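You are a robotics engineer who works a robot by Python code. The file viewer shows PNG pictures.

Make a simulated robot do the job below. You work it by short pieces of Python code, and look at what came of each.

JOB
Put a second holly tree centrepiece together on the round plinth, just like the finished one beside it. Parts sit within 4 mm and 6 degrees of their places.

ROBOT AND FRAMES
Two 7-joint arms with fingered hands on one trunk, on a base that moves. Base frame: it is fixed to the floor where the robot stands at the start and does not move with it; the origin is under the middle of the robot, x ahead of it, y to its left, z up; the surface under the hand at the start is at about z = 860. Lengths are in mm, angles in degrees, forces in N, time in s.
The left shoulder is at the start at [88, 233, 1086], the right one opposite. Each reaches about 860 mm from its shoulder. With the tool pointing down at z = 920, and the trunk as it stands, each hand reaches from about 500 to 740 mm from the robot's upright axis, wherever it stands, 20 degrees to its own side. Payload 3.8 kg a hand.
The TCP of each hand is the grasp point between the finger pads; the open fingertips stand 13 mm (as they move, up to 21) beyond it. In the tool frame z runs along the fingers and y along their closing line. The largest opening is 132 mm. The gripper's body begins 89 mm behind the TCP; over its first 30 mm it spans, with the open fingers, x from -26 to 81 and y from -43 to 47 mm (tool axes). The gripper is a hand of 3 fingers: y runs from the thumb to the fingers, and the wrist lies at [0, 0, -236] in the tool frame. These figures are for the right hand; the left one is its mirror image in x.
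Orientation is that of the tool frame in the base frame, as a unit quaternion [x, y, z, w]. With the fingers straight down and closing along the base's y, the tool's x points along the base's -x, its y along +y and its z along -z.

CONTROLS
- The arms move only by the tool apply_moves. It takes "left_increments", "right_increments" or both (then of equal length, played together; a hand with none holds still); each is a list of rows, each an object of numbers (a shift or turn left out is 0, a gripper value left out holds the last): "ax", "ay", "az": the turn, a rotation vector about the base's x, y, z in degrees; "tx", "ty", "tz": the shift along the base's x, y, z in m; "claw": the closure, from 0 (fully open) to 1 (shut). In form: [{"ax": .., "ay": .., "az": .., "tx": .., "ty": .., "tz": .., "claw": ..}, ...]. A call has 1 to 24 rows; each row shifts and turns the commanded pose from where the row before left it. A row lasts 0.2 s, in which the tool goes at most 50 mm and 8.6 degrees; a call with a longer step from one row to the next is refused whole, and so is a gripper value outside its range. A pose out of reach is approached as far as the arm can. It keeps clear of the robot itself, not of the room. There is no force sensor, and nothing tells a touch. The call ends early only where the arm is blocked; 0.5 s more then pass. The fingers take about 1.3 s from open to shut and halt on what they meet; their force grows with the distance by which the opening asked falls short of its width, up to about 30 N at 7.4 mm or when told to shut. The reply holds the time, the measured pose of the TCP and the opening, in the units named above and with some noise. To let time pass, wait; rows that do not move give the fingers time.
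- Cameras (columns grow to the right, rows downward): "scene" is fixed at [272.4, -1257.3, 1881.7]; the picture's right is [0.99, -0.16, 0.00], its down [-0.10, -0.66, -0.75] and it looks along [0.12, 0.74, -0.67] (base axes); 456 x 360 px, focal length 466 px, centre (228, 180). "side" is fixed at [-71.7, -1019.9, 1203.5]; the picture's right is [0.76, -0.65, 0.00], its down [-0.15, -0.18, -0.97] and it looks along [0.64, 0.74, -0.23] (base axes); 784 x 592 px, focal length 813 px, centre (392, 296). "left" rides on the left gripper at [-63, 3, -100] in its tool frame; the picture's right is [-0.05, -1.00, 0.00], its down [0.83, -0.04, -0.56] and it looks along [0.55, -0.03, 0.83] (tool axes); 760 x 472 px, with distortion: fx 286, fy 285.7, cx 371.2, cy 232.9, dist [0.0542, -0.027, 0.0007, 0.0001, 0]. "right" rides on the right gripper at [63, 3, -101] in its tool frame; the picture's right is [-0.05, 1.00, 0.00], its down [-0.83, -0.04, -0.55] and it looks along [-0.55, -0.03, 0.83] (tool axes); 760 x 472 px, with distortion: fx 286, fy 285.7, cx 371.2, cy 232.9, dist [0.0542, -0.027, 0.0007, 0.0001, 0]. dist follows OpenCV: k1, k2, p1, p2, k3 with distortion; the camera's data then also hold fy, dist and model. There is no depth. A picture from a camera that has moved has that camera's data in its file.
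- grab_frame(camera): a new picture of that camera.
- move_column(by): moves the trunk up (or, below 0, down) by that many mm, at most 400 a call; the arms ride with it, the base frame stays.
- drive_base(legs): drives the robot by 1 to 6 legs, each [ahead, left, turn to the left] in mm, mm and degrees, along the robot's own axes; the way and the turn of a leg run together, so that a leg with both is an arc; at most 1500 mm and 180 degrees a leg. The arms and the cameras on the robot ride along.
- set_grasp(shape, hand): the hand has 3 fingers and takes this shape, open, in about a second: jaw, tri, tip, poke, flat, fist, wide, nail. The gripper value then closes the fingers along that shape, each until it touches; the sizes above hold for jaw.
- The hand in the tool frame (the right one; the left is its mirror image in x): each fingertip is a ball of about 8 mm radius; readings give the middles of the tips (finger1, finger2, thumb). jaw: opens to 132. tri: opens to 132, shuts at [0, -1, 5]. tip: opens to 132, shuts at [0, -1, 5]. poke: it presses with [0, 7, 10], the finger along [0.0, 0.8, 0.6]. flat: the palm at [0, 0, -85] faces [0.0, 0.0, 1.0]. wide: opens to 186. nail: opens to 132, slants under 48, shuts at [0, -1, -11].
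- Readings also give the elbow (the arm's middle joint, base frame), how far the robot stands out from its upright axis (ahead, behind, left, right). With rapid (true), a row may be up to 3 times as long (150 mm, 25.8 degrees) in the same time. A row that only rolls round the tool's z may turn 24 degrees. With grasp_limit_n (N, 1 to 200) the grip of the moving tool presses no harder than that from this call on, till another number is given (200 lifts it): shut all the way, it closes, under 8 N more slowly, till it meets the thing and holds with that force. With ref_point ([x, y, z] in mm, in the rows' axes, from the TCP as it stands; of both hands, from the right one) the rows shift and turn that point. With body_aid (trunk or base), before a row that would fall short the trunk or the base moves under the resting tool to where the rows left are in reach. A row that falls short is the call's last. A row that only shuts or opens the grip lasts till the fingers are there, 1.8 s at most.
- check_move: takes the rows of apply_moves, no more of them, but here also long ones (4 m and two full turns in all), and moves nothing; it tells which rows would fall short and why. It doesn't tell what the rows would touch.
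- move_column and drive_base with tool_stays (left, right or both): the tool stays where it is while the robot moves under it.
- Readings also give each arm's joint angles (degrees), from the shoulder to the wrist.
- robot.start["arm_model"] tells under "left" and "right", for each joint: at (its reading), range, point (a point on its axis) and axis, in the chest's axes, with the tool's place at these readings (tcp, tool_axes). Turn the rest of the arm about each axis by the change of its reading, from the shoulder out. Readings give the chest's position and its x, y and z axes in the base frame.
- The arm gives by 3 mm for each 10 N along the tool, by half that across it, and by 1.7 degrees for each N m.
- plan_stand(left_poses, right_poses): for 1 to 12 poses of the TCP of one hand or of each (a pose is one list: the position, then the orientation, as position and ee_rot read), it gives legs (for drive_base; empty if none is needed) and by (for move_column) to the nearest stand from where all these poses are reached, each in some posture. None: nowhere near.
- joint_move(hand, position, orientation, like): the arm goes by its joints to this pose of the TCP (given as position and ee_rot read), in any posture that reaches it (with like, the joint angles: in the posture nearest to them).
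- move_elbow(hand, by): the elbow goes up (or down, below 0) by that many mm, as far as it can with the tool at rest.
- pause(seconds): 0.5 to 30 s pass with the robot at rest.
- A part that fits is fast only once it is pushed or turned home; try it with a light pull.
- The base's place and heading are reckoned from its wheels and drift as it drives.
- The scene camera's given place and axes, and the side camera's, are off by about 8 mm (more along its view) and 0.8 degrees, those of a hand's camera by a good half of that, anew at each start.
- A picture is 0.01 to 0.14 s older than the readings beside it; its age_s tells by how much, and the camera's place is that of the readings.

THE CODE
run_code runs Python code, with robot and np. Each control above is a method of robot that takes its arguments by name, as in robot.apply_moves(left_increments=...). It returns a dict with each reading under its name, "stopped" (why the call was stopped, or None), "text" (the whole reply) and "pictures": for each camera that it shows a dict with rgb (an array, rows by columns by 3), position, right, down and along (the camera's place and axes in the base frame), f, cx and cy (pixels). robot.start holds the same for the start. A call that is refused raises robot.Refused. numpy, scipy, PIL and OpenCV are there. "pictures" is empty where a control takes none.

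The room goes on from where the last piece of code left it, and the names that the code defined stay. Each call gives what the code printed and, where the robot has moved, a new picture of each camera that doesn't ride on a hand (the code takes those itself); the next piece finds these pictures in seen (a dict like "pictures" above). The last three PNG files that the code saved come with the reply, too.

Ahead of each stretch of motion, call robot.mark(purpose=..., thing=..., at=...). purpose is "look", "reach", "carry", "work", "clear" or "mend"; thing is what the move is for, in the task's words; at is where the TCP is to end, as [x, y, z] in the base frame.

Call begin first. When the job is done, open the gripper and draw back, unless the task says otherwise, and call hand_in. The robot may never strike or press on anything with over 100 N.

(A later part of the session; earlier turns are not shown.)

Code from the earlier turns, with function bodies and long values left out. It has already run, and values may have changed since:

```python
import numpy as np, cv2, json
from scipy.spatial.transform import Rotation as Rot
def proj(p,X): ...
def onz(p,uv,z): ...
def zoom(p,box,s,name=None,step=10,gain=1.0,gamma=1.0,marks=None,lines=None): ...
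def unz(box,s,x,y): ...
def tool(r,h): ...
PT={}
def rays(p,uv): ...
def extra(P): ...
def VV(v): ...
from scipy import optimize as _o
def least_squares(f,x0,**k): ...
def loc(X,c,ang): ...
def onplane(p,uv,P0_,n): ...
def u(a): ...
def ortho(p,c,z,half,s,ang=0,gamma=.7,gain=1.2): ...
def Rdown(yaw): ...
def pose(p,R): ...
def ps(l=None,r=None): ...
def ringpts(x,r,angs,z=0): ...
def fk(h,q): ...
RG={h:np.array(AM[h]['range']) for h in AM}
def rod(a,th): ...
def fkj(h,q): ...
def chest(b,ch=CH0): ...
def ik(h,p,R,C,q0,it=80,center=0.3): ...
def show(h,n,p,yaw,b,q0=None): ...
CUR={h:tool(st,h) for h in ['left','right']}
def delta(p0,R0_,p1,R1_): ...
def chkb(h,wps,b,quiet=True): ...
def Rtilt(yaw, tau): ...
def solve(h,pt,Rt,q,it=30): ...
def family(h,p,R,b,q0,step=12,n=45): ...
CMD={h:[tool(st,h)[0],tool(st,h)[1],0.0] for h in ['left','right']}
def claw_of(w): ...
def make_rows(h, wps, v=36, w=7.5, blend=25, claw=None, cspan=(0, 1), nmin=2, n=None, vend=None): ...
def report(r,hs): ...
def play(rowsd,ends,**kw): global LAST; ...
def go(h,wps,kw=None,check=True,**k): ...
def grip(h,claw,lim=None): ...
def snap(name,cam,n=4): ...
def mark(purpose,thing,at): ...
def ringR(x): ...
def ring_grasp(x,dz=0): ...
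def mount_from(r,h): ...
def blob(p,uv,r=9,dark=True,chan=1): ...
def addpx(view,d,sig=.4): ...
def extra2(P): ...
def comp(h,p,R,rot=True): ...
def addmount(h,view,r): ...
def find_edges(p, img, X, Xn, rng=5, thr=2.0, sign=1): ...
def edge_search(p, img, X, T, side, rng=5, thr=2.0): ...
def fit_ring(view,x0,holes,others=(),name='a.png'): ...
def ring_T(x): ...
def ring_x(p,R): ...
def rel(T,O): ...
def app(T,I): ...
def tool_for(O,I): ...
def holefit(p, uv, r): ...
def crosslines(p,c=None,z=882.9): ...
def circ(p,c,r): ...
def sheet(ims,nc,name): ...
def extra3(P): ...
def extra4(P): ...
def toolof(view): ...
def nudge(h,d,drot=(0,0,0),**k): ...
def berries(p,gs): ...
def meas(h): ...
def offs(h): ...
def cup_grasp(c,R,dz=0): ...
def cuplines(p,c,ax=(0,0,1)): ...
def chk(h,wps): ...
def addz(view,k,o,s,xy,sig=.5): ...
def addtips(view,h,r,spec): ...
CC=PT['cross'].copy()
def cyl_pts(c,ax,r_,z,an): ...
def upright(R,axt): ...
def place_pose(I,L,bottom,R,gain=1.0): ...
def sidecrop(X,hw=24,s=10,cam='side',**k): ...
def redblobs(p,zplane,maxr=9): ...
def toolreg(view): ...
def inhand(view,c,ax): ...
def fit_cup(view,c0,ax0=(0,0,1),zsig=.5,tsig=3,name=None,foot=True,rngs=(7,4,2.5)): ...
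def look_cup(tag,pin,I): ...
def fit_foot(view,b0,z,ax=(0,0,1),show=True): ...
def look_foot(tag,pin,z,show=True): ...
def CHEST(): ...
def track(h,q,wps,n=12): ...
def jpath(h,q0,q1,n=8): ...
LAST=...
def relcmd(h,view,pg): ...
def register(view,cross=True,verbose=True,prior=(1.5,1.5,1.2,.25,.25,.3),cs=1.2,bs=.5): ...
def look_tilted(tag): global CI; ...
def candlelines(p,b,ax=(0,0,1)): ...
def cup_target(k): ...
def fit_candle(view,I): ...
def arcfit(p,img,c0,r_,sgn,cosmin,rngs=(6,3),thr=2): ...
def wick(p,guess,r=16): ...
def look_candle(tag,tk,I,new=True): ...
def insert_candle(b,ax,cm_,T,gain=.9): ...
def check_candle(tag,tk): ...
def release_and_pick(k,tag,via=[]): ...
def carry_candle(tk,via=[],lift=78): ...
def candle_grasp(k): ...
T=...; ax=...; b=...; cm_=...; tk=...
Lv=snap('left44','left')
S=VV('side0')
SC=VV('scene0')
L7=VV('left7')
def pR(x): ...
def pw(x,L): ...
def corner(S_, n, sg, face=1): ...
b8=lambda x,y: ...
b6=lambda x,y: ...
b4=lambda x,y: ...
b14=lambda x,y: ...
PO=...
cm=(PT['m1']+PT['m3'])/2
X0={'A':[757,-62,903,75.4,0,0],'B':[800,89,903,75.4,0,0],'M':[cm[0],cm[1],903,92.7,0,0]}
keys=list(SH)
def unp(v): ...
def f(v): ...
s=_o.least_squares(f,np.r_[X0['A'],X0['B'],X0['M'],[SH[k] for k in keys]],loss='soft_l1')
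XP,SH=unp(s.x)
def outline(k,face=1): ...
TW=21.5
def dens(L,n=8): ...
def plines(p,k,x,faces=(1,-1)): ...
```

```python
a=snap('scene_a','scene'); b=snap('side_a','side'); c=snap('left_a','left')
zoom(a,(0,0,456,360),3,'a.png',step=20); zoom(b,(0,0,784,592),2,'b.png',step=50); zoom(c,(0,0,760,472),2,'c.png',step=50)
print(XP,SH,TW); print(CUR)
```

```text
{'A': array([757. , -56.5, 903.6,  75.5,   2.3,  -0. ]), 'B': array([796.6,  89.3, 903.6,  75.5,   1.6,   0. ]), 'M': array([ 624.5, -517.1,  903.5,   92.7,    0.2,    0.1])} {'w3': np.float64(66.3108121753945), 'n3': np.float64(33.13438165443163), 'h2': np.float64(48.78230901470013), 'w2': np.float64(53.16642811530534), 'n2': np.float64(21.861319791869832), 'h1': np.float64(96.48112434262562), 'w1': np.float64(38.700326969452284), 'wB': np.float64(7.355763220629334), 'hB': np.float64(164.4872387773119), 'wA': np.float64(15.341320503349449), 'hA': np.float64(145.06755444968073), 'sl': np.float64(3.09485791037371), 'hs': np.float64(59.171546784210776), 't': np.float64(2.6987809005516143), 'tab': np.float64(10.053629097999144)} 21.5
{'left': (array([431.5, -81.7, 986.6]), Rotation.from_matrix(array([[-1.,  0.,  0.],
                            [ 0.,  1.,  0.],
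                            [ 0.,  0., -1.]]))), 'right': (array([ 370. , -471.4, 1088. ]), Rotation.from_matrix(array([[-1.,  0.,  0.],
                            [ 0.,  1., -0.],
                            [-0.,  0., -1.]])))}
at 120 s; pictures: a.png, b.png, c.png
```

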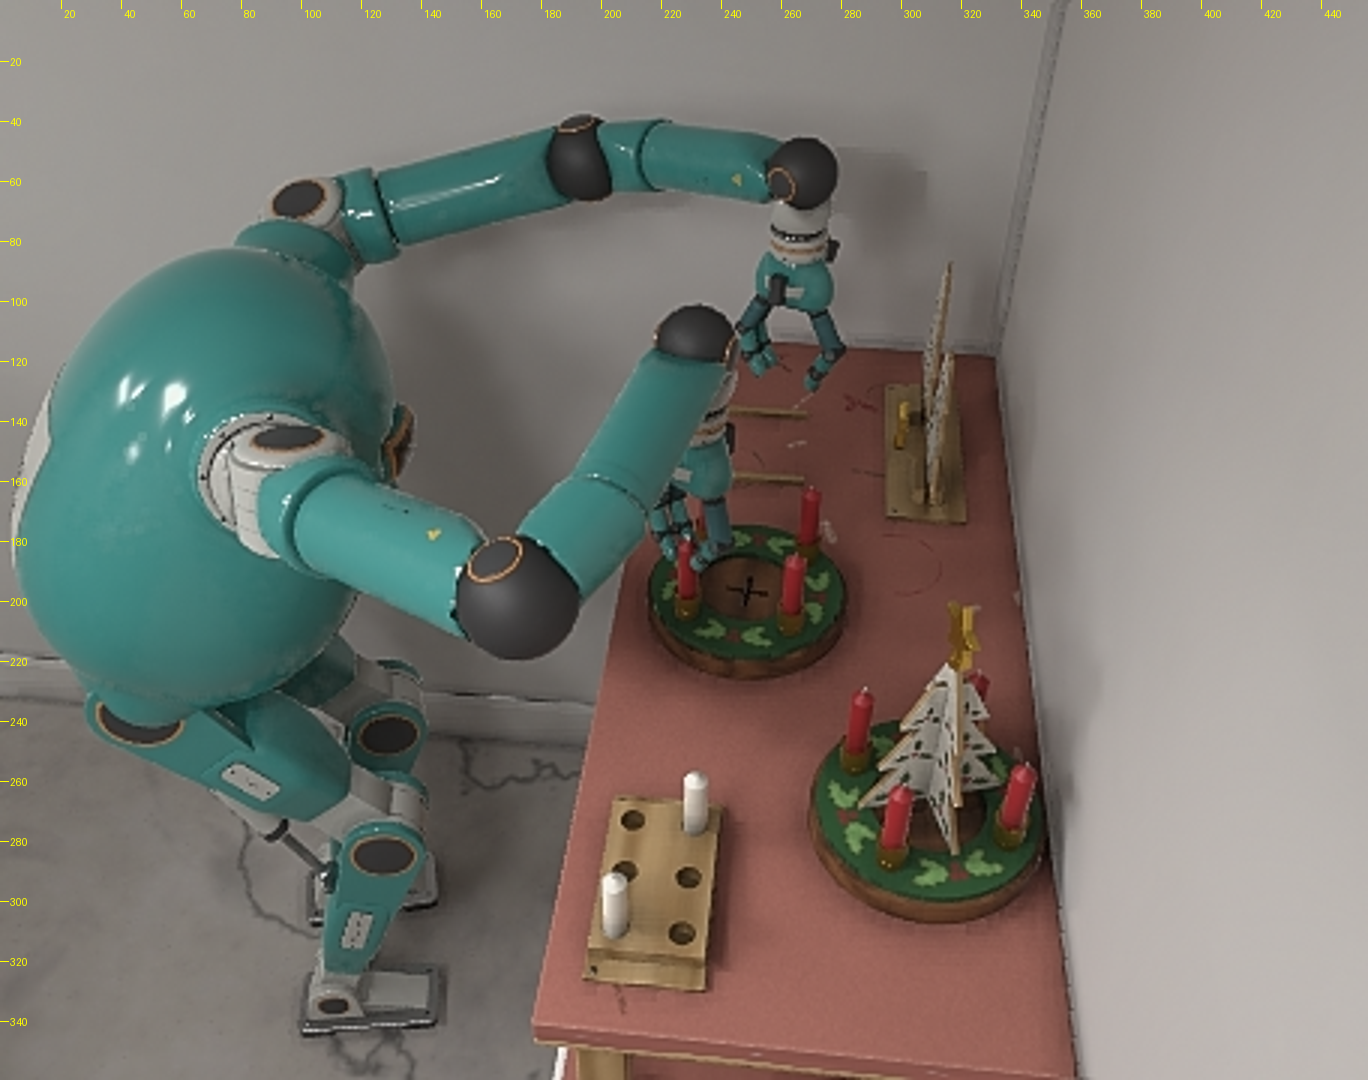

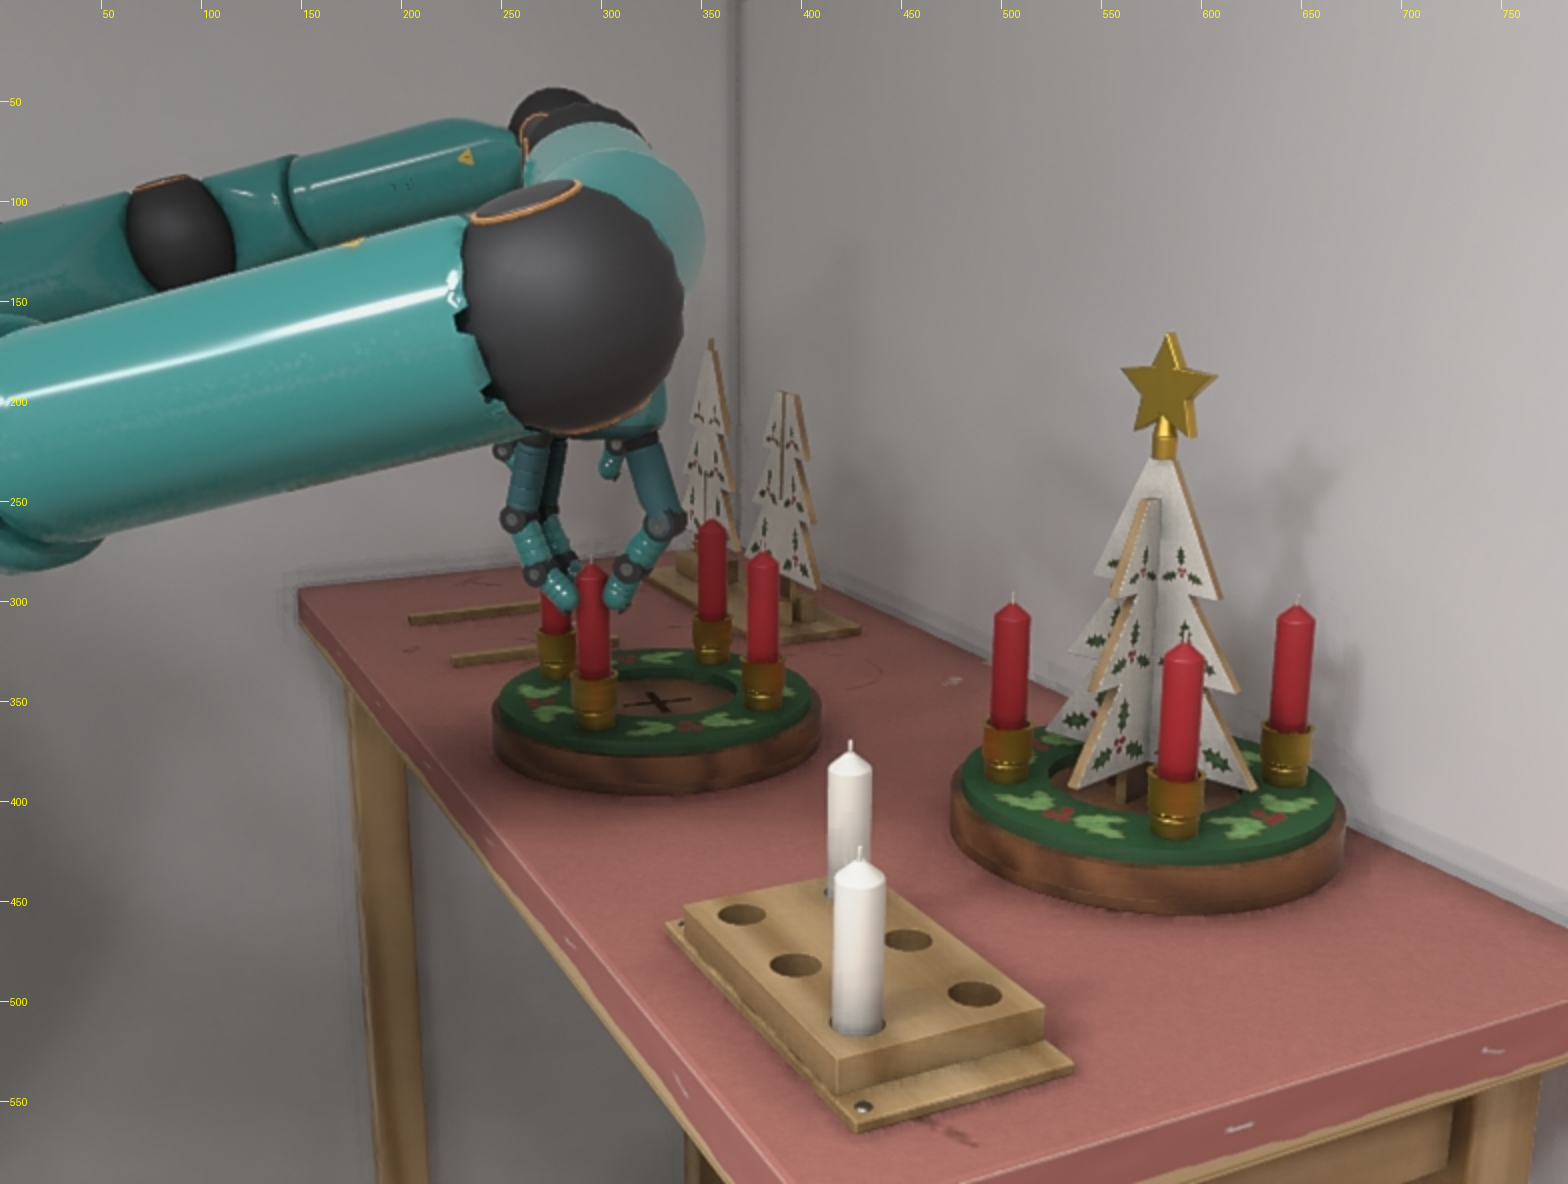

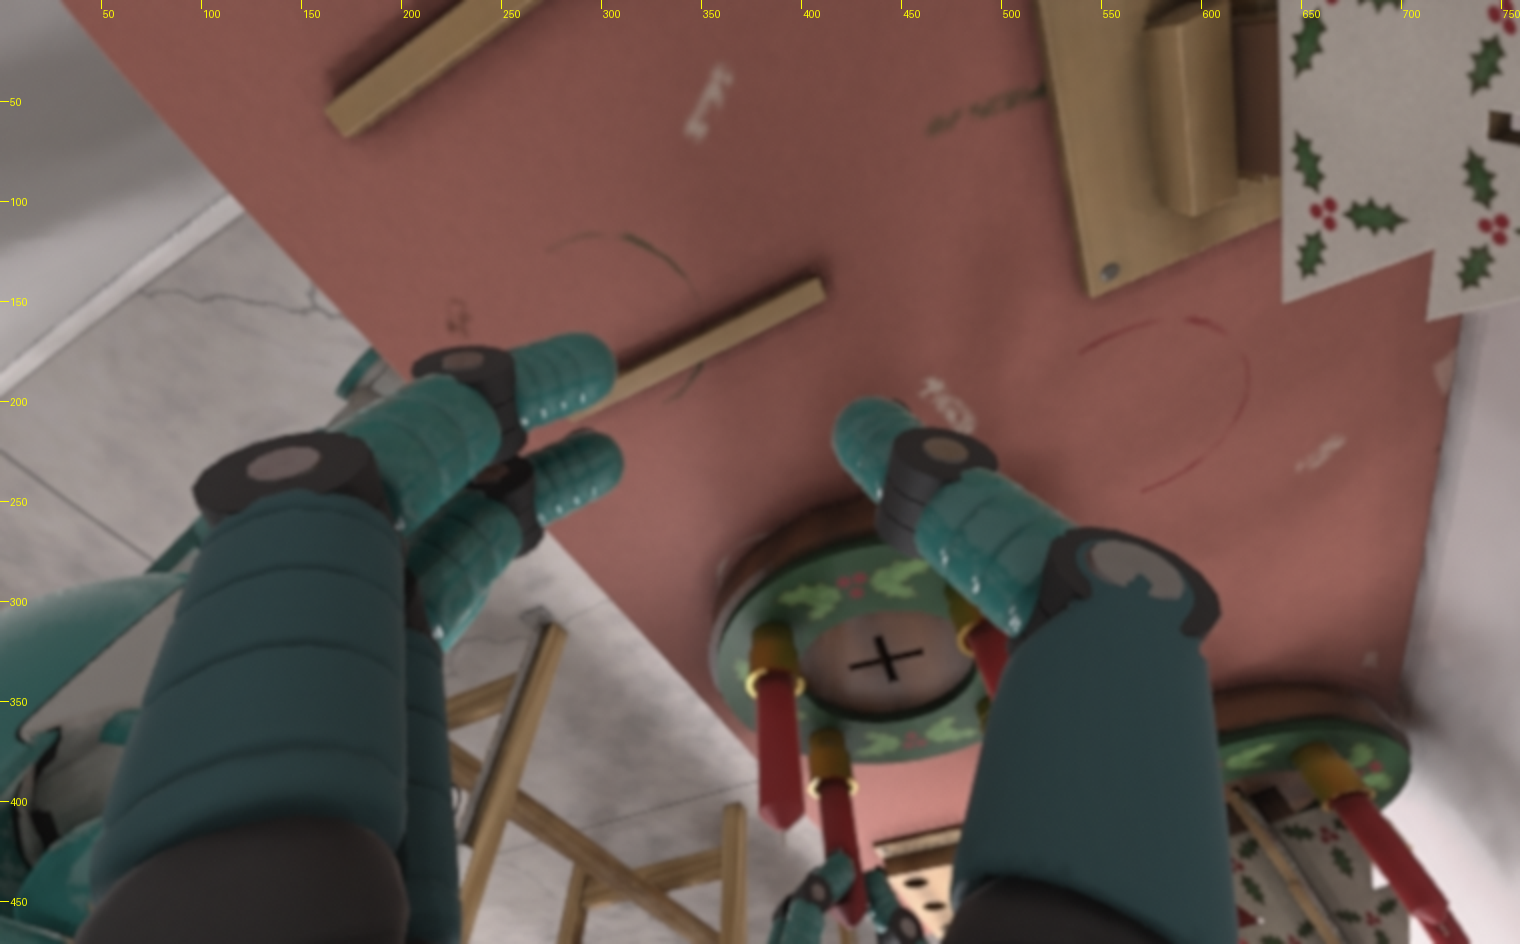

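```python
b=(120,-80,-12)
def Tb(p,b=b): return Rot.from_euler('z',b[2],degrees=True).apply(p)+[b[0],b[1],0]
def Tbi(p,b=b): return Rot.from_euler('z',-b[2],degrees=True).apply(np.array(p,float)-[b[0],b[1],0])
def segd(a,b_,c,d):
    s=np.linspace(0,1,60)[:,None]; A=a+(b_-a)*s; s=np.linspace(0,1,200)[:,None]; B=c+(d-c)*s
    return np.linalg.norm(A[:,None]-B[None],axis=2).min()
qr=np.array(LAST['right_joint angles']); C=CHEST()
sidep=VV('side_a')['position']; scp=VV('scene_a')['position']
for P,yaw in [((560,-400,1080),90),((540,-400,1100),70),((520,-400,1100),60),((500,-420,1120),50),((520,-450,1120),50),((450,-560,1080),30),((420,-620,1060),20),((400,-400,1060),30),((360,-420,1000),30),((330,-480,1000),10)]:
    p0=Tbi(P); y0=yaw-b[2]
    q=track('right',qr,[((448.6,-247.5,1035),30),(p0,y0)])
    _,_,pts,_=fkj('right',q); W=[Tb(C[0]+C[1]@x) for x in pts]
    segs=[(W[1],W[3]),(W[3],W[5]),(W[5],np.array(P,float))]
    print(P,yaw,'pre',p0.round(0),'q',q.round(0),'elbow',W[3].round(0))
    for nm,cp in (('side',sidep),('scene',scp)):
        print('    ',nm,[[int(segd(s0,s1,cp,np.r_[CC[:2],z])) for s0,s1 in segs] for z in (885,1048,1080,1130)])
```

```text
(560, -400, 1080) 90 pre [ 497. -222. 1080.] q [122.  70. -56.  93. -72. 116.  45.] elbow [ 353. -567. 1179.]
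     side [[144, 180, 206], [48, 103, 144], [28, 91, 144], [3, 78, 144]]
     scene [[93, 41, 87], [154, 8, 83], [170, 19, 83], [197, 37, 83]]
(540, -400, 1100) 70 pre [ 477. -226. 1100.] q [125.  72. -56.  95. -69. 117.  67.] elbow [ 342. -571. 1191.]
     side [[150, 185, 207], [57, 106, 131], [38, 92, 127], [8, 75, 127]]
     scene [[100, 55, 73], [155, 9, 63], [170, 3, 63], [196, 17, 63]]
(520, -400, 1100) 60 pre [ 458. -230. 1100.] q [125.  75. -56.  99. -66. 116.  79.] elbow [ 328. -579. 1193.]
     side [[150, 181, 195], [58, 102, 115], [39, 88, 111], [10, 70, 111]]
     scene [[112, 64, 55], [166, 20, 44], [181, 11, 44], [205, 5, 44]]
(500, -420, 1120) 50 pre [ 442. -254. 1120.] q [127.  79. -56. 100. -64. 119.  87.] elbow [ 308. -589. 1200.]
     side [[153, 179, 201], [64, 99, 116], [46, 85, 108], [18, 65, 107]]
     scene [[130, 77, 43], [179, 34, 29], [193, 25, 29], [216, 9, 29]]
(520, -450, 1120) 50 pre [ 468. -279. 1120.] q [126.  79. -57.  93. -68. 120.  80.] elbow [ 309. -590. 1197.]
     side [[150, 176, 218], [61, 97, 147], [43, 83, 142], [15, 63, 141]]
     scene [[131, 65, 57], [181, 15, 55], [195, 4, 55], [218, 13, 55]]
(450, -560, 1080) 30 pre [ 423. -401. 1080.] q [117. 102. -59. 101. -67. 115.  82.] elbow [ 193. -633. 1182.]
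     side [[123, 123, 174], [52, 52, 149], [38, 38, 149], [19, 19, 149]]
     scene [[249, 50, 11], [293, 12, 13], [304, 26, 26], [323, 52, 52]]
(420, -620, 1060) 20 pre [ 406. -466. 1060.] q [113. 110. -61.  99. -69. 111.  79.] elbow [ 145. -635. 1180.]
     side [[123, 123, 168], [68, 65, 160], [60, 54, 160], [53, 34, 160]]
     scene [[295, 15, 5], [330, 62, 62], [339, 78, 78], [355, 105, 105]]
(400, -400, 1060) 30 pre [ 340. -255. 1060.] q [123.  94. -55. 127. -53. 107. 118.] elbow [ 230. -623. 1192.]
     side [[137, 141, 101], [59, 66, 15], [43, 50, 14], [19, 26, 15]]
     scene [[209, 132, 72], [255, 94, 72], [267, 86, 72], [287, 74, 72]]
(360, -420, 1000) 30 pre [ 305. -283. 1000.] q [116. 108. -57. 140. -56.  97. 112.] elbow [ 159. -635. 1183.]
     side [[123, 123, 31], [63, 63, 5], [53, 53, 5], [42, 42, 5]]
     scene [[281, 142, 107], [321, 107, 107], [331, 108, 108], [348, 117, 117]]
(330, -480, 1000) 10 pre [ 289. -348. 1000.] q [115. 123. -61. 138. -57.  97. 114.] elbow [  73. -623. 1183.]
     side [[157, 157, 12], [125, 105, 6], [121, 91, 5], [118, 67, 6]]
     scene [[325, 133, 123], [337, 128, 128], [344, 135, 135], [357, 150, 150]]
at 120 s; pictures: none, as the robot has not moved
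```

```python
print(RG['right'].tolist()); print(RG['left'].tolist())
def Rlook(yaw,t): return Rtilt(yaw,-t)   # right hand: fingers tip toward azimuth yaw
for P,yaw,t in [((520,-420,1150),80,15),((540,-410,1160),85,20),((380,-690,1030),0,0),((340,-720,1030),-10,0),((370,-660,1060),0,0)]:
    p0=Tbi(P); y0=yaw-b[2]
    q=track('right',qr,[((448.6,-247.5,1035),30),(p0,Rlook(y0,t))])
    _,Rr,pts,_=fkj('right',q); W=[Tb(C[0]+C[1]@x) for x in pts]
    segs=[(W[1],W[3]),(W[3],W[5]),(W[5],np.array(P,float))]
    print(P,yaw,t,'pre',p0.round(0),'q',q.round(0),'elbow',W[3].round(0),'wrist',W[5].round(0),'cam',(np.array(P)+Rlook(yaw,t).apply([63,3,-101])).round(0))
    for nm,cp in (('side',sidep),('scene',scp)):
        print('    ',nm,[[int(segd(s0,s1,cp,np.r_[CC[:2],z])) for s0,s1 in segs] for z in (885,1048,1080,1130)])
```

```text
[[-66.0, 170.0], [-23.0, 147.0], [-147.0, 147.0], [2.0, 144.0], [-164.0, 164.0], [-115.0, 115.0], [-172.0, 172.0]]
[[-66.0, 170.0], [-23.0, 147.0], [-147.0, 147.0], [2.0, 144.0], [-164.0, 164.0], [-115.0, 115.0], [-172.0, 172.0]]
(520, -420, 1150) 80 15 pre [ 462. -249. 1150.] q [123.  80. -49.  89. -59. 116.  52.] elbow [ 305. -594. 1191.] wrist [ 509. -480. 1378.] cam [ 502. -505. 1231.]
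     side [[145, 169, 237], [56, 92, 144], [38, 78, 133], [10, 60, 123]]
     scene [[136, 63, 74], [189, 15, 49], [203, 4, 50], [226, 12, 50]]
(540, -410, 1160) 85 20 pre [ 479. -235. 1160.] q [123.  76. -48.  82. -58. 115.  46.] elbow [ 323. -584. 1190.] wrist [ 533. -490. 1382.] cam [ 529. -503. 1233.]
     side [[147, 176, 256], [55, 98, 160], [37, 84, 147], [8, 68, 135]]
     scene [[119, 51, 99], [173, 1, 68], [188, 11, 69], [212, 28, 72]]
(380, -690, 1030) 0 0 pre [ 381. -543. 1030.] q [108. 119. -67.  95. -71. 105.  83.] elbow [ 100. -630. 1182.] wrist [ 380. -690. 1266.] cam [ 317. -687. 1131.]
     side [[140, 134, 169], [101, 73, 169], [97, 60, 169], [92, 39, 169]]
     scene [[323, 66, 66], [338, 136, 136], [344, 151, 151], [358, 176, 176]]
(340, -720, 1030) -10 0 pre [ 348. -580. 1030.] q [108. 124. -70.  93. -71. 104.  86.] elbow [  70. -621. 1185.] wrist [ 340. -720. 1266.] cam [ 278. -706. 1131.]
     side [[160, 141, 155], [129, 80, 155], [125, 67, 155], [121, 46, 155]]
     scene [[325, 104, 104], [338, 168, 168], [344, 182, 182], [358, 205, 205]]
(370, -660, 1060) 0 0 pre [ 365. -515. 1060.] q [113. 119. -64.  99. -69. 110.  89.] elbow [  95. -629. 1182.] wrist [ 370. -660. 1296.] cam [ 307. -657. 1161.]
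     side [[143, 141, 147], [105, 84, 143], [101, 72, 143], [96, 52, 143]]
     scene [[324, 48, 48], [337, 103, 103], [344, 117, 117], [357, 141, 141]]
at 120 s; pictures: none, as the robot has not moved
```

```python
PK=np.array([362.,-547,1050])
mark('clear','red candle',PK)
grip('right',claw_of(38))
r=go('right',[((448.6,-247.5,1045),30),(PK,12)],blend=20)
```

```text
right at [ 448.6 -247.   974.6] err [-0.   0.5 -0.2] rot err [-0.16, 0.01, 0.27] w 38.1 elbow [282.0, -486.7, 1157.5] q [113.0, 84.0, -64.0, 114.0, -72.0, 99.0, 119.0]
   tips [[12.2, 27.7, 5.1], [-11.2, 26.8, 5.6], [-0.1, -28.0, 5.3]]
t 121.6 chest [41.7, 0.4, 1074.9]
right at [ 361.  -547.7 1049.2] err [-1.  -0.7 -0.8] rot err [0.13, -0.1, 0.06] w 38.1 elbow [81.2, -541.5, 1180.0] q [114.0, 121.0, -69.0, 95.0, -71.0, 109.0, 83.0]
   tips [[12.2, 27.7, 5.1], [-11.2, 26.8, 5.6], [-0.1, -28.0, 5.3]]
t 124.8 chest [41.4, -0.1, 1077.2]
at 125 s; pictures: scene, side
```

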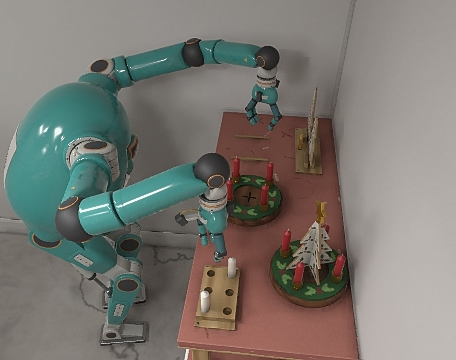

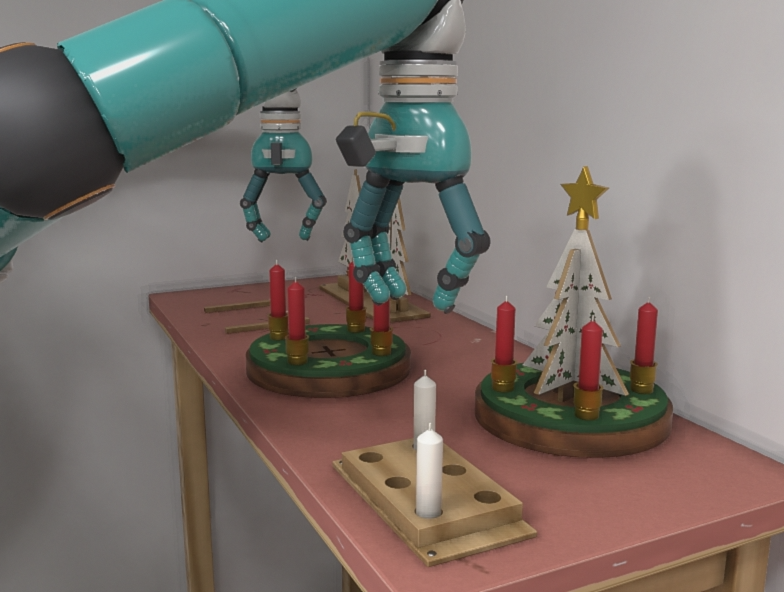

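```python
CUR={h:(CMD[h][0].copy(),CMD[h][1]) for h in CMD}
XA,XB=XP['A'],XP['B']
def Bg(x,lat=-21,h=115): return pw(x,[lat,0,h])
def pathA():
    g=pw(XA,[0,0,111]); return [((600,10,1000),45),(g+[-40,10,70],75.4),(g+[0,0,60],75.4),(g,75.4),(g+[0,0,60],75.4),((600,-60,1080),70),((517,-215,1050),68.4),((517,-215,1014),68.4),((517,-215,1090),68.4)]
def pathB(t):
    g=Bg(XB); gp=np.r_[CC[:2],903.5+115]-21*u(-21.6); R0=Rtilt(75.4,-t); R1=Rtilt(-21.6,-t); z0=R0.apply([0,0,1]); z1=R1.apply([0,0,1])
    return [(g-70*z0,R0),(g,R0),(g+[0,0,60],R0),((g+gp)/2+[0,0,190],Rtilt(27,-t)),(gp+[0,0,195],R1),(gp+[0,0,100],R1),(gp,R1),(gp-70*z1,R1)]
def pathS(t):
    g=np.array([749,25,903.]); gp=np.r_[CC[:2],1105]; R0=Rtilt(75.4,-t); R1=Rtilt(-21.6,-t)
    return [((560,-60,1100),Rtilt(20,-t)),(g+[0,0,60],R0),(g,R0),(g+[0,0,60],R0),((g+gp)/2+[0,0,100],Rtilt(27,-t)),(gp+[0,0,25],R1),(gp,R1),(gp+[0,0,60],R1)]
for bb in [(120,-80,-12),(110,-70,-12),(100,-70,-12),(100,-60,-8),(110,-100,-15)]:
    print(bb)
    for t in (45,):
        chkb('left',pathA()+pathB(t),bb)
    for t in (0,25):
        chkb('left',pathA()[:2]+pathB(45)[:]+pathS(t),bb)
```

```text
(120, -80, -12)
   left every row is in reach
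   left every row is in reach
   left every row is in reach
(110, -70, -12)
   left every row is in reach
   left every row is in reach
   left every row is in reach
(100, -70, -12)
   left every row is in reach
   left every row is in reach
   left every row is in reach
(100, -60, -8)
   left every row is in reach
   left every row is in reach
   left every row is in reach
(110, -100, -15)
   left every row is in reach
   left every row is in reach
   left every row is in reach
at 125 s; pictures: scene, side
```

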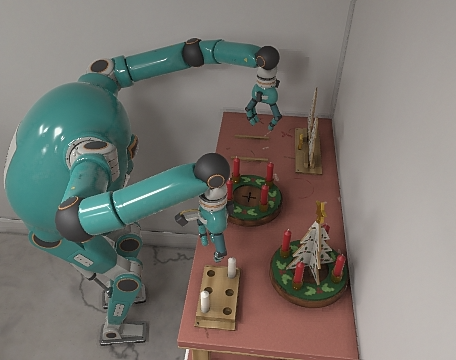

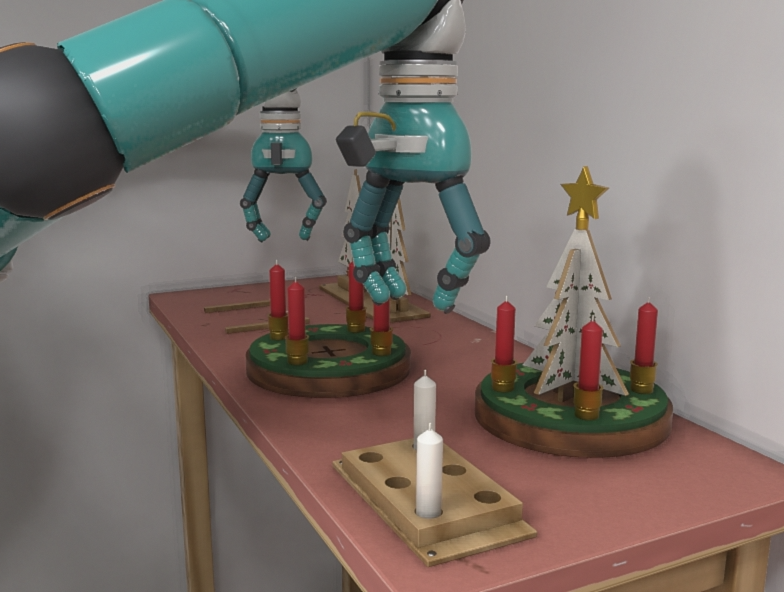

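```python
ql=np.array(LAST['left_joint angles']); C=CHEST()
def evalb(bb,path,verbose=True):
    q=ql.copy(); Rz=Rot.from_euler('z',-bb[2],degrees=True)
    for p,R in path:
        if not isinstance(R,Rot): R=Rdown(R)
        q=track('left',q,[(Tbi(p,bb),Rz*R)],n=6)
        fam=family('left',Tbi(p,bb),Rz*R,(0,0,0),q,step=10,n=14)
        best=max(fam,key=lambda f:f[1]) if fam else None
        _,_,pts,_=fkj('left',q); W=[Tb(C[0]+C[1]@x,bb) for x in pts]
        if best is not None:
            e=Tb(best[2],bb)
            print('  ',np.round(p).tolist(),'q',q.round().tolist(),'wall',int(447-0.252*W[3][0]-0.968*W[3][1]),'| best margin',int(best[1]),'wall',int(447-0.252*e[0]-0.968*e[1]),'wristbase',Tbi(W[5],bb).round().tolist())
        else: print('  ',np.round(p),'no sol')
for bb in [(120,-80,-12),(100,-70,-12)]:
    print(bb); evalb(bb,pathA()+pathB(45)+pathS(20))
```

```text
(120, -80, -12)
   [600, 10, 1000] q [117.0, 74.0, -62.0, 112.0, -71.0, 102.0, 36.0] wall 33 | best margin 25 wall 39 wristbase [451.0, 188.0, 1236.0]
   [721.0, -48.0, 1085.0] q [130.0, 53.0, -68.0, 67.0, -78.0, 112.0, 44.0] wall 141 | best margin 18 wall 153 wristbase [581.0, 157.0, 1321.0]
   [761.0, -58.0, 1075.0] q [131.0, 46.0, -70.0, 52.0, -82.0, 111.0, 35.0] wall 178 | best margin 19 wall 196 wristbase [623.0, 155.0, 1311.0]
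   [761.0, -58.0, 1015.0] q [125.0, 49.0, -70.0, 61.0, -82.0, 105.0, 39.0] wall 154 | best margin 25 wall 176 wristbase [623.0, 155.0, 1251.0]
   [761.0, -58.0, 1075.0] q [131.0, 46.0, -70.0, 52.0, -82.0, 111.0, 35.0] wall 178 | best margin 19 wall 196 wristbase [623.0, 155.0, 1311.0]
   [600, -60, 1080] q [129.0, 60.0, -62.0, 97.0, -67.0, 110.0, 64.0] wall 104 | best margin 19 wall 105 wristbase [465.0, 119.0, 1316.0]
   [517, -215, 1050] q [135.0, 36.0, -66.0, 92.0, -69.0, 102.0, 80.0] wall 238 | best margin 21 wall 235 wristbase [416.0, -49.0, 1286.0]
   [517, -215, 1014] q [131.0, 36.0, -68.0, 95.0, -71.0, 99.0, 82.0] wall 233 | best margin 24 wall 230 wristbase [416.0, -49.0, 1250.0]
   [517, -215, 1090] q [138.0, 35.0, -65.0, 86.0, -66.0, 106.0, 78.0] wall 245 | best margin 18 wall 240 wristbase [416.0, -49.0, 1326.0]
   [782.0, 20.0, 1068.0] q [136.0, 39.0, -94.0, 56.0, -103.0, 120.0, 30.0] wall 219 | best margin 12 wall 268 wristbase [619.0, 69.0, 1235.0]
   [795.0, 68.0, 1019.0] q [131.0, 47.0, -95.0, 65.0, -104.0, 116.0, 34.0] wall 171 | best margin 16 wall 215 wristbase [621.0, 118.0, 1186.0]
   [795.0, 68.0, 1079.0] q [136.0, 46.0, -95.0, 60.0, -104.0, 119.0, 27.0] wall 184 | best margin 12 wall 223 wristbase [621.0, 118.0, 1246.0]
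   [646.0, -70.0, 1209.0] q [153.0, 50.0, -79.0, 95.0, -93.0, 120.0, 16.0] wall 180 | best margin 4 wall 183 wristbase [382.0, 14.0, 1376.0]
   [497.0, -207.0, 1214.0] q [156.0, 43.0, -62.0, 110.0, -87.0, 103.0, 3.0] wall 218 | best margin 9 wall 211 wristbase [231.0, -18.0, 1381.0]
   [497.0, -207.0, 1118.0] q [149.0, 42.0, -67.0, 124.0, -94.0, 99.0, 15.0] wall 220 | best margin 15 wall 215 wristbase [231.0, -18.0, 1286.0]
   [497.0, -207.0, 1018.0] q [142.0, 37.0, -76.0, 133.0, -106.0, 97.0, 27.0] wall 239 | best margin 11 wall 240 wristbase [231.0, -18.0, 1186.0]
   [451.0, -189.0, 1068.0] q [149.0, 37.0, -68.0, 134.0, -93.0, 101.0, 30.0] wall 245 | best margin 9 wall 239 wristbase [182.0, -10.0, 1235.0]
   [560, -60, 1100] q [141.0, 60.0, -68.0, 113.0, -72.0, 110.0, 28.0] wall 120 | best margin 13 wall 119 wristbase [358.0, 68.0, 1322.0]
   [749.0, 25.0, 963.0] q [125.0, 56.0, -85.0, 79.0, -88.0, 105.0, 45.0] wall 118 | best margin 24 wall 143 wristbase [590.0, 153.0, 1185.0]
   [749.0, 25.0, 903.0] q [120.0, 56.0, -87.0, 81.0, -91.0, 100.0, 47.0] wall 113 | best margin 30 wall 142 wristbase [590.0, 153.0, 1125.0]
   [749.0, 25.0, 963.0] q [125.0, 56.0, -85.0, 79.0, -88.0, 105.0, 45.0] wall 118 | best margin 24 wall 143 wristbase [590.0, 153.0, 1185.0]
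   [633.0, -95.0, 1104.0] q [141.0, 51.0, -73.0, 94.0, -80.0, 111.0, 22.0] wall 160 | best margin 15 wall 166 wristbase [442.0, 41.0, 1326.0]
   [517.0, -215.0, 1130.0] q [144.0, 39.0, -63.0, 99.0, -77.0, 103.0, -5.0] wall 229 | best margin 16 wall 220 wristbase [336.0, -36.0, 1352.0]
   [517.0, -215.0, 1105.0] q [142.0, 40.0, -64.0, 102.0, -78.0, 101.0, -3.0] wall 225 | best margin 18 wall 220 wristbase [336.0, -36.0, 1327.0]
   [517.0, -215.0, 1165.0] q [147.0, 39.0, -62.0, 93.0, -75.0, 106.0, -8.0] wall 235 | best margin 13 wall 226 wristbase [336.0, -36.0, 1387.0]
(100, -70, -12)
   [600, 10, 1000] q [117.0, 71.0, -63.0, 107.0, -73.0, 103.0, 33.0] wall 40 | best margin 25 wall 51 wristbase [472.0, 182.0, 1236.0]
   [721.0, -48.0, 1085.0] q [131.0, 49.0, -69.0, 58.0, -80.0, 112.0, 39.0] wall 160 | best margin 18 wall 179 wristbase [603.0, 151.0, 1321.0]
   [761.0, -58.0, 1075.0] q [133.0, 40.0, -72.0, 39.0, -84.0, 111.0, 28.0] wall 208 | best margin 18 wall 230 wristbase [644.0, 150.0, 1311.0]
   [761.0, -58.0, 1015.0] q [126.0, 44.0, -72.0, 51.0, -84.0, 105.0, 33.0] wall 177 | best margin 25 wall 198 wristbase [644.0, 150.0, 1251.0]
   [761.0, -58.0, 1075.0] q [133.0, 40.0, -72.0, 39.0, -84.0, 111.0, 28.0] wall 208 | best margin 18 wall 230 wristbase [644.0, 150.0, 1311.0]
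   [600, -60, 1080] q [129.0, 58.0, -63.0, 92.0, -69.0, 110.0, 61.0] wall 112 | best margin 18 wall 114 wristbase [487.0, 114.0, 1316.0]
   [517, -215, 1050] q [134.0, 34.0, -66.0, 86.0, -70.0, 103.0, 76.0] wall 242 | best margin 22 wall 240 wristbase [438.0, -55.0, 1286.0]
   [517, -215, 1014] q [131.0, 34.0, -68.0, 90.0, -73.0, 100.0, 78.0] wall 237 | best margin 25 wall 237 wristbase [438.0, -55.0, 1250.0]
   [517, -215, 1090] q [138.0, 33.0, -65.0, 81.0, -68.0, 107.0, 74.0] wall 251 | best margin 19 wall 247 wristbase [438.0, -55.0, 1326.0]
   [782.0, 20.0, 1068.0] q [136.0, 34.0, -95.0, 44.0, -105.0, 118.0, 24.0] wall 246 | best margin 10 wall 277 wristbase [641.0, 63.0, 1235.0]
   [795.0, 68.0, 1019.0] q [131.0, 42.0, -96.0, 56.0, -105.0, 114.0, 29.0] wall 192 | best margin 16 wall 232 wristbase [643.0, 113.0, 1186.0]
   [795.0, 68.0, 1079.0] q [136.0, 40.0, -96.0, 49.0, -106.0, 116.0, 21.0] wall 208 | best margin 12 wall 242 wristbase [643.0, 113.0, 1246.0]
   [646.0, -70.0, 1209.0] q [153.0, 48.0, -81.0, 90.0, -95.0, 117.0, 13.0] wall 186 | best margin 6 wall 190 wristbase [404.0, 9.0, 1376.0]
   [497.0, -207.0, 1214.0] q [156.0, 43.0, -65.0, 107.0, -89.0, 101.0, -0.0] wall 214 | best margin 9 wall 209 wristbase [252.0, -24.0, 1381.0]
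   [497.0, -207.0, 1118.0] q [149.0, 42.0, -69.0, 121.0, -96.0, 97.0, 12.0] wall 214 | best margin 15 wall 210 wristbase [252.0, -24.0, 1286.0]
   [497.0, -207.0, 1018.0] q [141.0, 38.0, -78.0, 130.0, -108.0, 94.0, 23.0] wall 229 | best margin 14 wall 230 wristbase [252.0, -24.0, 1186.0]
   [451.0, -189.0, 1068.0] q [148.0, 39.0, -70.0, 132.0, -96.0, 99.0, 26.0] wall 233 | best margin 12 wall 228 wristbase [203.0, -16.0, 1235.0]
   [560, -60, 1100] q [142.0, 58.0, -71.0, 109.0, -74.0, 109.0, 24.0] wall 122 | best margin 14 wall 123 wristbase [379.0, 63.0, 1322.0]
   [749.0, 25.0, 963.0] q [126.0, 52.0, -87.0, 71.0, -89.0, 104.0, 41.0] wall 133 | best margin 25 wall 160 wristbase [611.0, 147.0, 1185.0]
   [749.0, 25.0, 903.0] q [121.0, 52.0, -88.0, 74.0, -91.0, 99.0, 44.0] wall 128 | best margin 30 wall 157 wristbase [611.0, 147.0, 1125.0]
   [749.0, 25.0, 963.0] q [126.0, 52.0, -87.0, 71.0, -89.0, 104.0, 41.0] wall 133 | best margin 25 wall 160 wristbase [611.0, 147.0, 1185.0]
   [633.0, -95.0, 1104.0] q [141.0, 49.0, -76.0, 89.0, -81.0, 109.0, 18.0] wall 167 | best margin 15 wall 175 wristbase [464.0, 35.0, 1326.0]
   [517.0, -215.0, 1130.0] q [145.0, 39.0, -65.0, 95.0, -78.0, 102.0, -9.0] wall 229 | best margin 17 wall 225 wristbase [358.0, -42.0, 1352.0]
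   [517.0, -215.0, 1105.0] q [142.0, 39.0, -66.0, 98.0, -79.0, 100.0, -7.0] wall 224 | best margin 20 wall 221 wristbase [358.0, -42.0, 1327.0]
   [517.0, -215.0, 1165.0] q [148.0, 38.0, -64.0, 89.0, -76.0, 105.0, -12.0] wall 236 | best margin 14 wall 232 wristbase [358.0, -42.0, 1387.0]
at 125 s; pictures: none, as the robot has not moved
```

```python
a=snap('scene_b','scene'); l0=snap('left_b','left')
for nm,uv,ys in [('R knee front',(140,285),(-220,-170,-120)),('L knee front',(141,243),(80,130,180)),('chest eye',(137,143),(-30,0,30))]:
    print(nm,[onplane(a,uv,(0,y,0),(0,1,0)).round().tolist() for y in ys])
print('R foot',onz(a,(148,340),10).round(),onz(a,(147,322),10).round(),'L foot',onz(a,(145,303),10).round())
zoom(a,(60,180,260,360),5,'a.png',step=20,gamma=.8)
```

```text
R knee front [[136.0, -220.0, 504.0], [129.0, -170.0, 437.0], [122.0, -120.0, 370.0]]
L knee front [[131.0, 80.0, 390.0], [125.0, 130.0, 333.0], [120.0, 180.0, 277.0]]
chest eye [[184.0, -30.0, 990.0], [181.0, 0.0, 968.0], [179.0, 30.0, 946.0]]
R foot [ 116. -149.   10.] [113. -59.  10.] L foot [106.  43.  10.]
at 125 s; pictures: a.png
```

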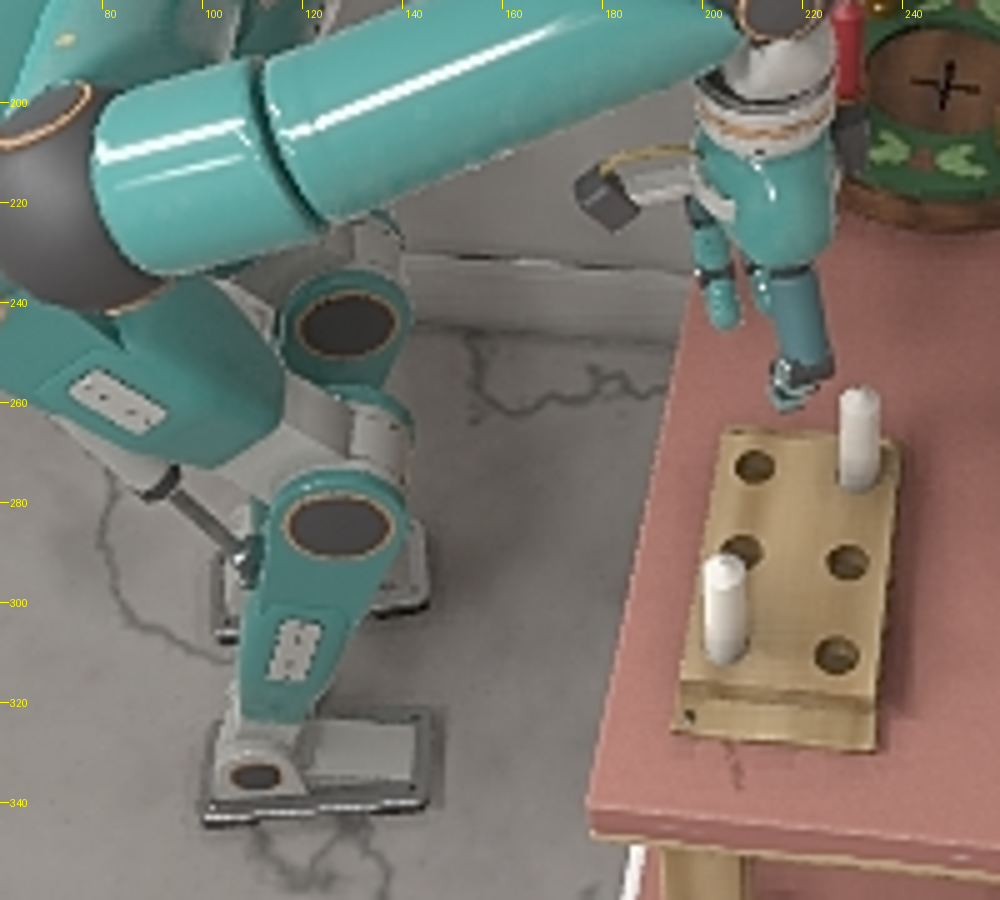

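```python
mark('reach','tree panel with the slot at the top',(703,-167,1085))
r=go('left',[((610,30,1085),47)],claw=claw_of(46))
x0,y0,h0=r['robot x, y, heading']; print(x0,y0,h0)
th=-12-h0; d=Rot.from_euler('z',-(h0+th/2),degrees=True).apply([100-x0,-70-y0,0])/(np.sin(np.radians(th/2))/np.radians(th/2))
print(d,th)
r=robot.drive_base(legs=[[float(d[0]),float(d[1]),float(th)]]); LAST=r; print(r['text'])
```

```text
left at [ 611.2   28.6 1085. ] err [ 1.2 -1.4  0. ] rot err [-0.05, 0.11, -0.23] w 46.1 elbow [382.1, 189.5, 1212.7] q [137.0, 27.0, -70.0, 35.0, -83.0, 111.0, -2.0]
   tips [[-12.7, 30.7, 5.0], [12.3, 31.3, 4.5], [0.3, -31.9, 4.3]]
t 125.9 chest [41.2, -0.3, 1077.2]
2.2 3.3 0.1
[105.1 -62.9   0. ] -12.1
clock: 127.7
left_position: [702.5, -164.2, 1085.3]
left_ee_rot: [-0.303, 0.953, 0.001, 0.001]
left_grip_width: 46.3
left_shape: jaw
left_fingertips: [[-12.7, 30.7, 5.0], [12.3, 31.3, 4.5], [0.3, -31.9, 4.3]]
left_joint angles: [137.0, 27.3, -70.2, 35.8, -82.9, 111.2, -2.0]
left_elbow: [513.5, 35.1, 1210.2]
right_position: [343.5, -679.7, 1049.8]
right_ee_rot: [-0.004, 1.0, 0.001, 0.001]
right_grip_width: 38.1
right_shape: jaw
right_fingertips: [[12.2, 27.7, 5.1], [-11.2, 26.8, 5.6], [-0.1, -28.0, 5.3]]
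right_joint angles: [113.6, 120.8, -68.8, 94.9, -71.3, 108.7, 82.8]
right_elbow: [67.1, -617.6, 1181.8]
trunk travel left (down, up): [-377.0, 105.0]
robot x, y, heading: [98.2, -74.4, -11.4]
stands out: [675.0, 280.0, 299.0, 620.0]
chest position: [136.5, -80.7, 1076.6]
chest axes: [[0.8763, -0.179, -0.4472], [0.1999, 0.9798, -0.0004], [0.4382, -0.0891, 0.8944]]
at 128 s; pictures: scene, side
```

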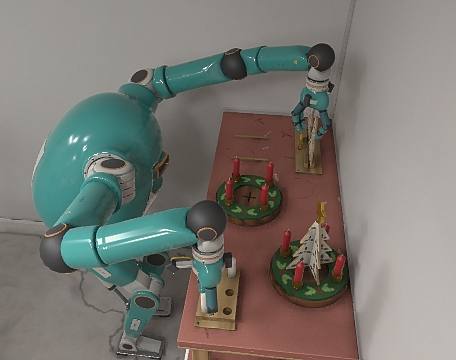

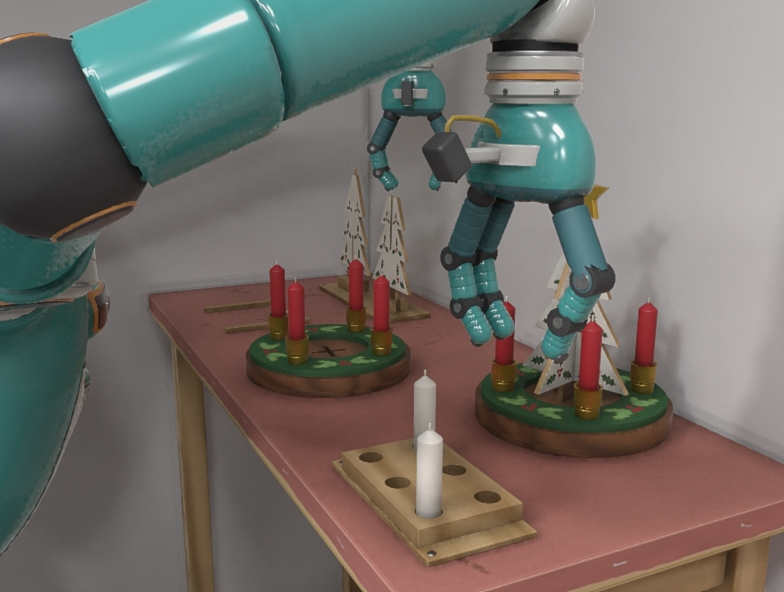

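```python
r=robot.grab_frame(camera='left')
for h in ('left','right'):
    p,R=tool(LAST,h); yaw=np.degrees(np.arctan2(*(-R.apply([1,0,0]))[[1,0]])); print(h,p,yaw,meas(h)[0])
    CMD[h]=[np.array(p),R,CMD[h][2]]
c=snap('L1','left',n=6)
L=crosslines(c)+plines(c,'A',XP['A'],faces=(1,))
zoom(c,(0,0,760,472),2,'a.png',step=50,lines=L,marks=proj(c,[PT['ts1']]),gamma=.8)
d=snap('R1','right',n=6)
zoom(d,(0,0,760,472),2,'b.png',step=50,lines=crosslines(d),gamma=.8)
print({k:np.round(v,1).tolist() for k,v in PT.items()})
```

```text
left [ 702.5 -164.2 1085.3] 35.27533755673949 [ 701.6 -164.2 1085. ]
right [ 343.5 -679.7 1049.8] 0.4582492054475896 [ 343.4 -680.4 1049.8]
{'R1': [361.6, -490.6, 956.5], 'R2': [347.5, -543.9, 956.5], 'R3': [400.8, -558.1, 956.6], 'R4': [387.0, -611.5, 956.5], 'W1': [333.7, -596.5, 956.4], 'bNE': [585.6, -185.0, 883.3], 'bNW': [486.6, -146.2, 883.3], 'bSE': [546.9, -283.9, 883.4], 'bSW': [447.9, -245.0, 883.3], 'cross': [516.7, -215.0, 883.2], 'cs1': [311.0, -625.2, 865.5], 'cs2': [354.7, -456.3, 865.5], 'cup1': [415.6, -353.6, 890.1], 'cup2': [477.6, -417.3, 890.1], 'cup3': [739.9, -288.1, 890.1], 'cup4': [491.1, -672.7, 890.1], 'k1': [302.2, -631.0, 864.5], 'k2': [349.2, -447.3, 864.5], 'm1': [568.3, -466.3, 995.5], 'm2': [574.1, -572.6, 995.5], 'm3': [680.3, -567.4, 995.6], 'pNE': [585.6, -185.0, 899.2], 'pNW': [486.6, -146.2, 899.3], 'pSE': [546.9, -283.9, 899.2], 'pSW': [447.9, -245.1, 899.2], 'ts1': [709.5, -91.2, 867.1], 'ts2': [770.4, 143.2, 867.1], 'h0': [642.4, 186.4, 869.5], 'h1': [536.8, 175.5, 872.3], 'h2': [548.0, 70.2, 880.8], 'h3': [653.6, 81.1, 878.0], 'xSe': [511.4, -237.0, 883.2], 'xSw': [505.6, -234.7, 883.2], 'xEs': [536.5, -226.1, 883.2], 'xEn': [538.7, -220.4, 883.2], 'xWs': [494.7, -209.7, 883.2], 'xWn': [497.0, -204.0, 883.2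], 'xise': [518.5, -219.1, 883.2], 'xisw': [512.7, -216.8, 883.2], 'gNE': [585.5, -185.6, 918.4], 'gNW': [486.7, -146.5, 918.9], 'gSW': [447.7, -245.3, 918.3], 'gSE': [546.4, -284.3, 917.8], 'tEn': [622.0, -14.8, 866.8], 'tEs': [619.1, -24.4, 866.8], 'tWn': [495.7, 17.3, 866.8], 'tWs': [493.3, 8.0, 866.8]}
at 128 s; pictures: a.png, b.png
```

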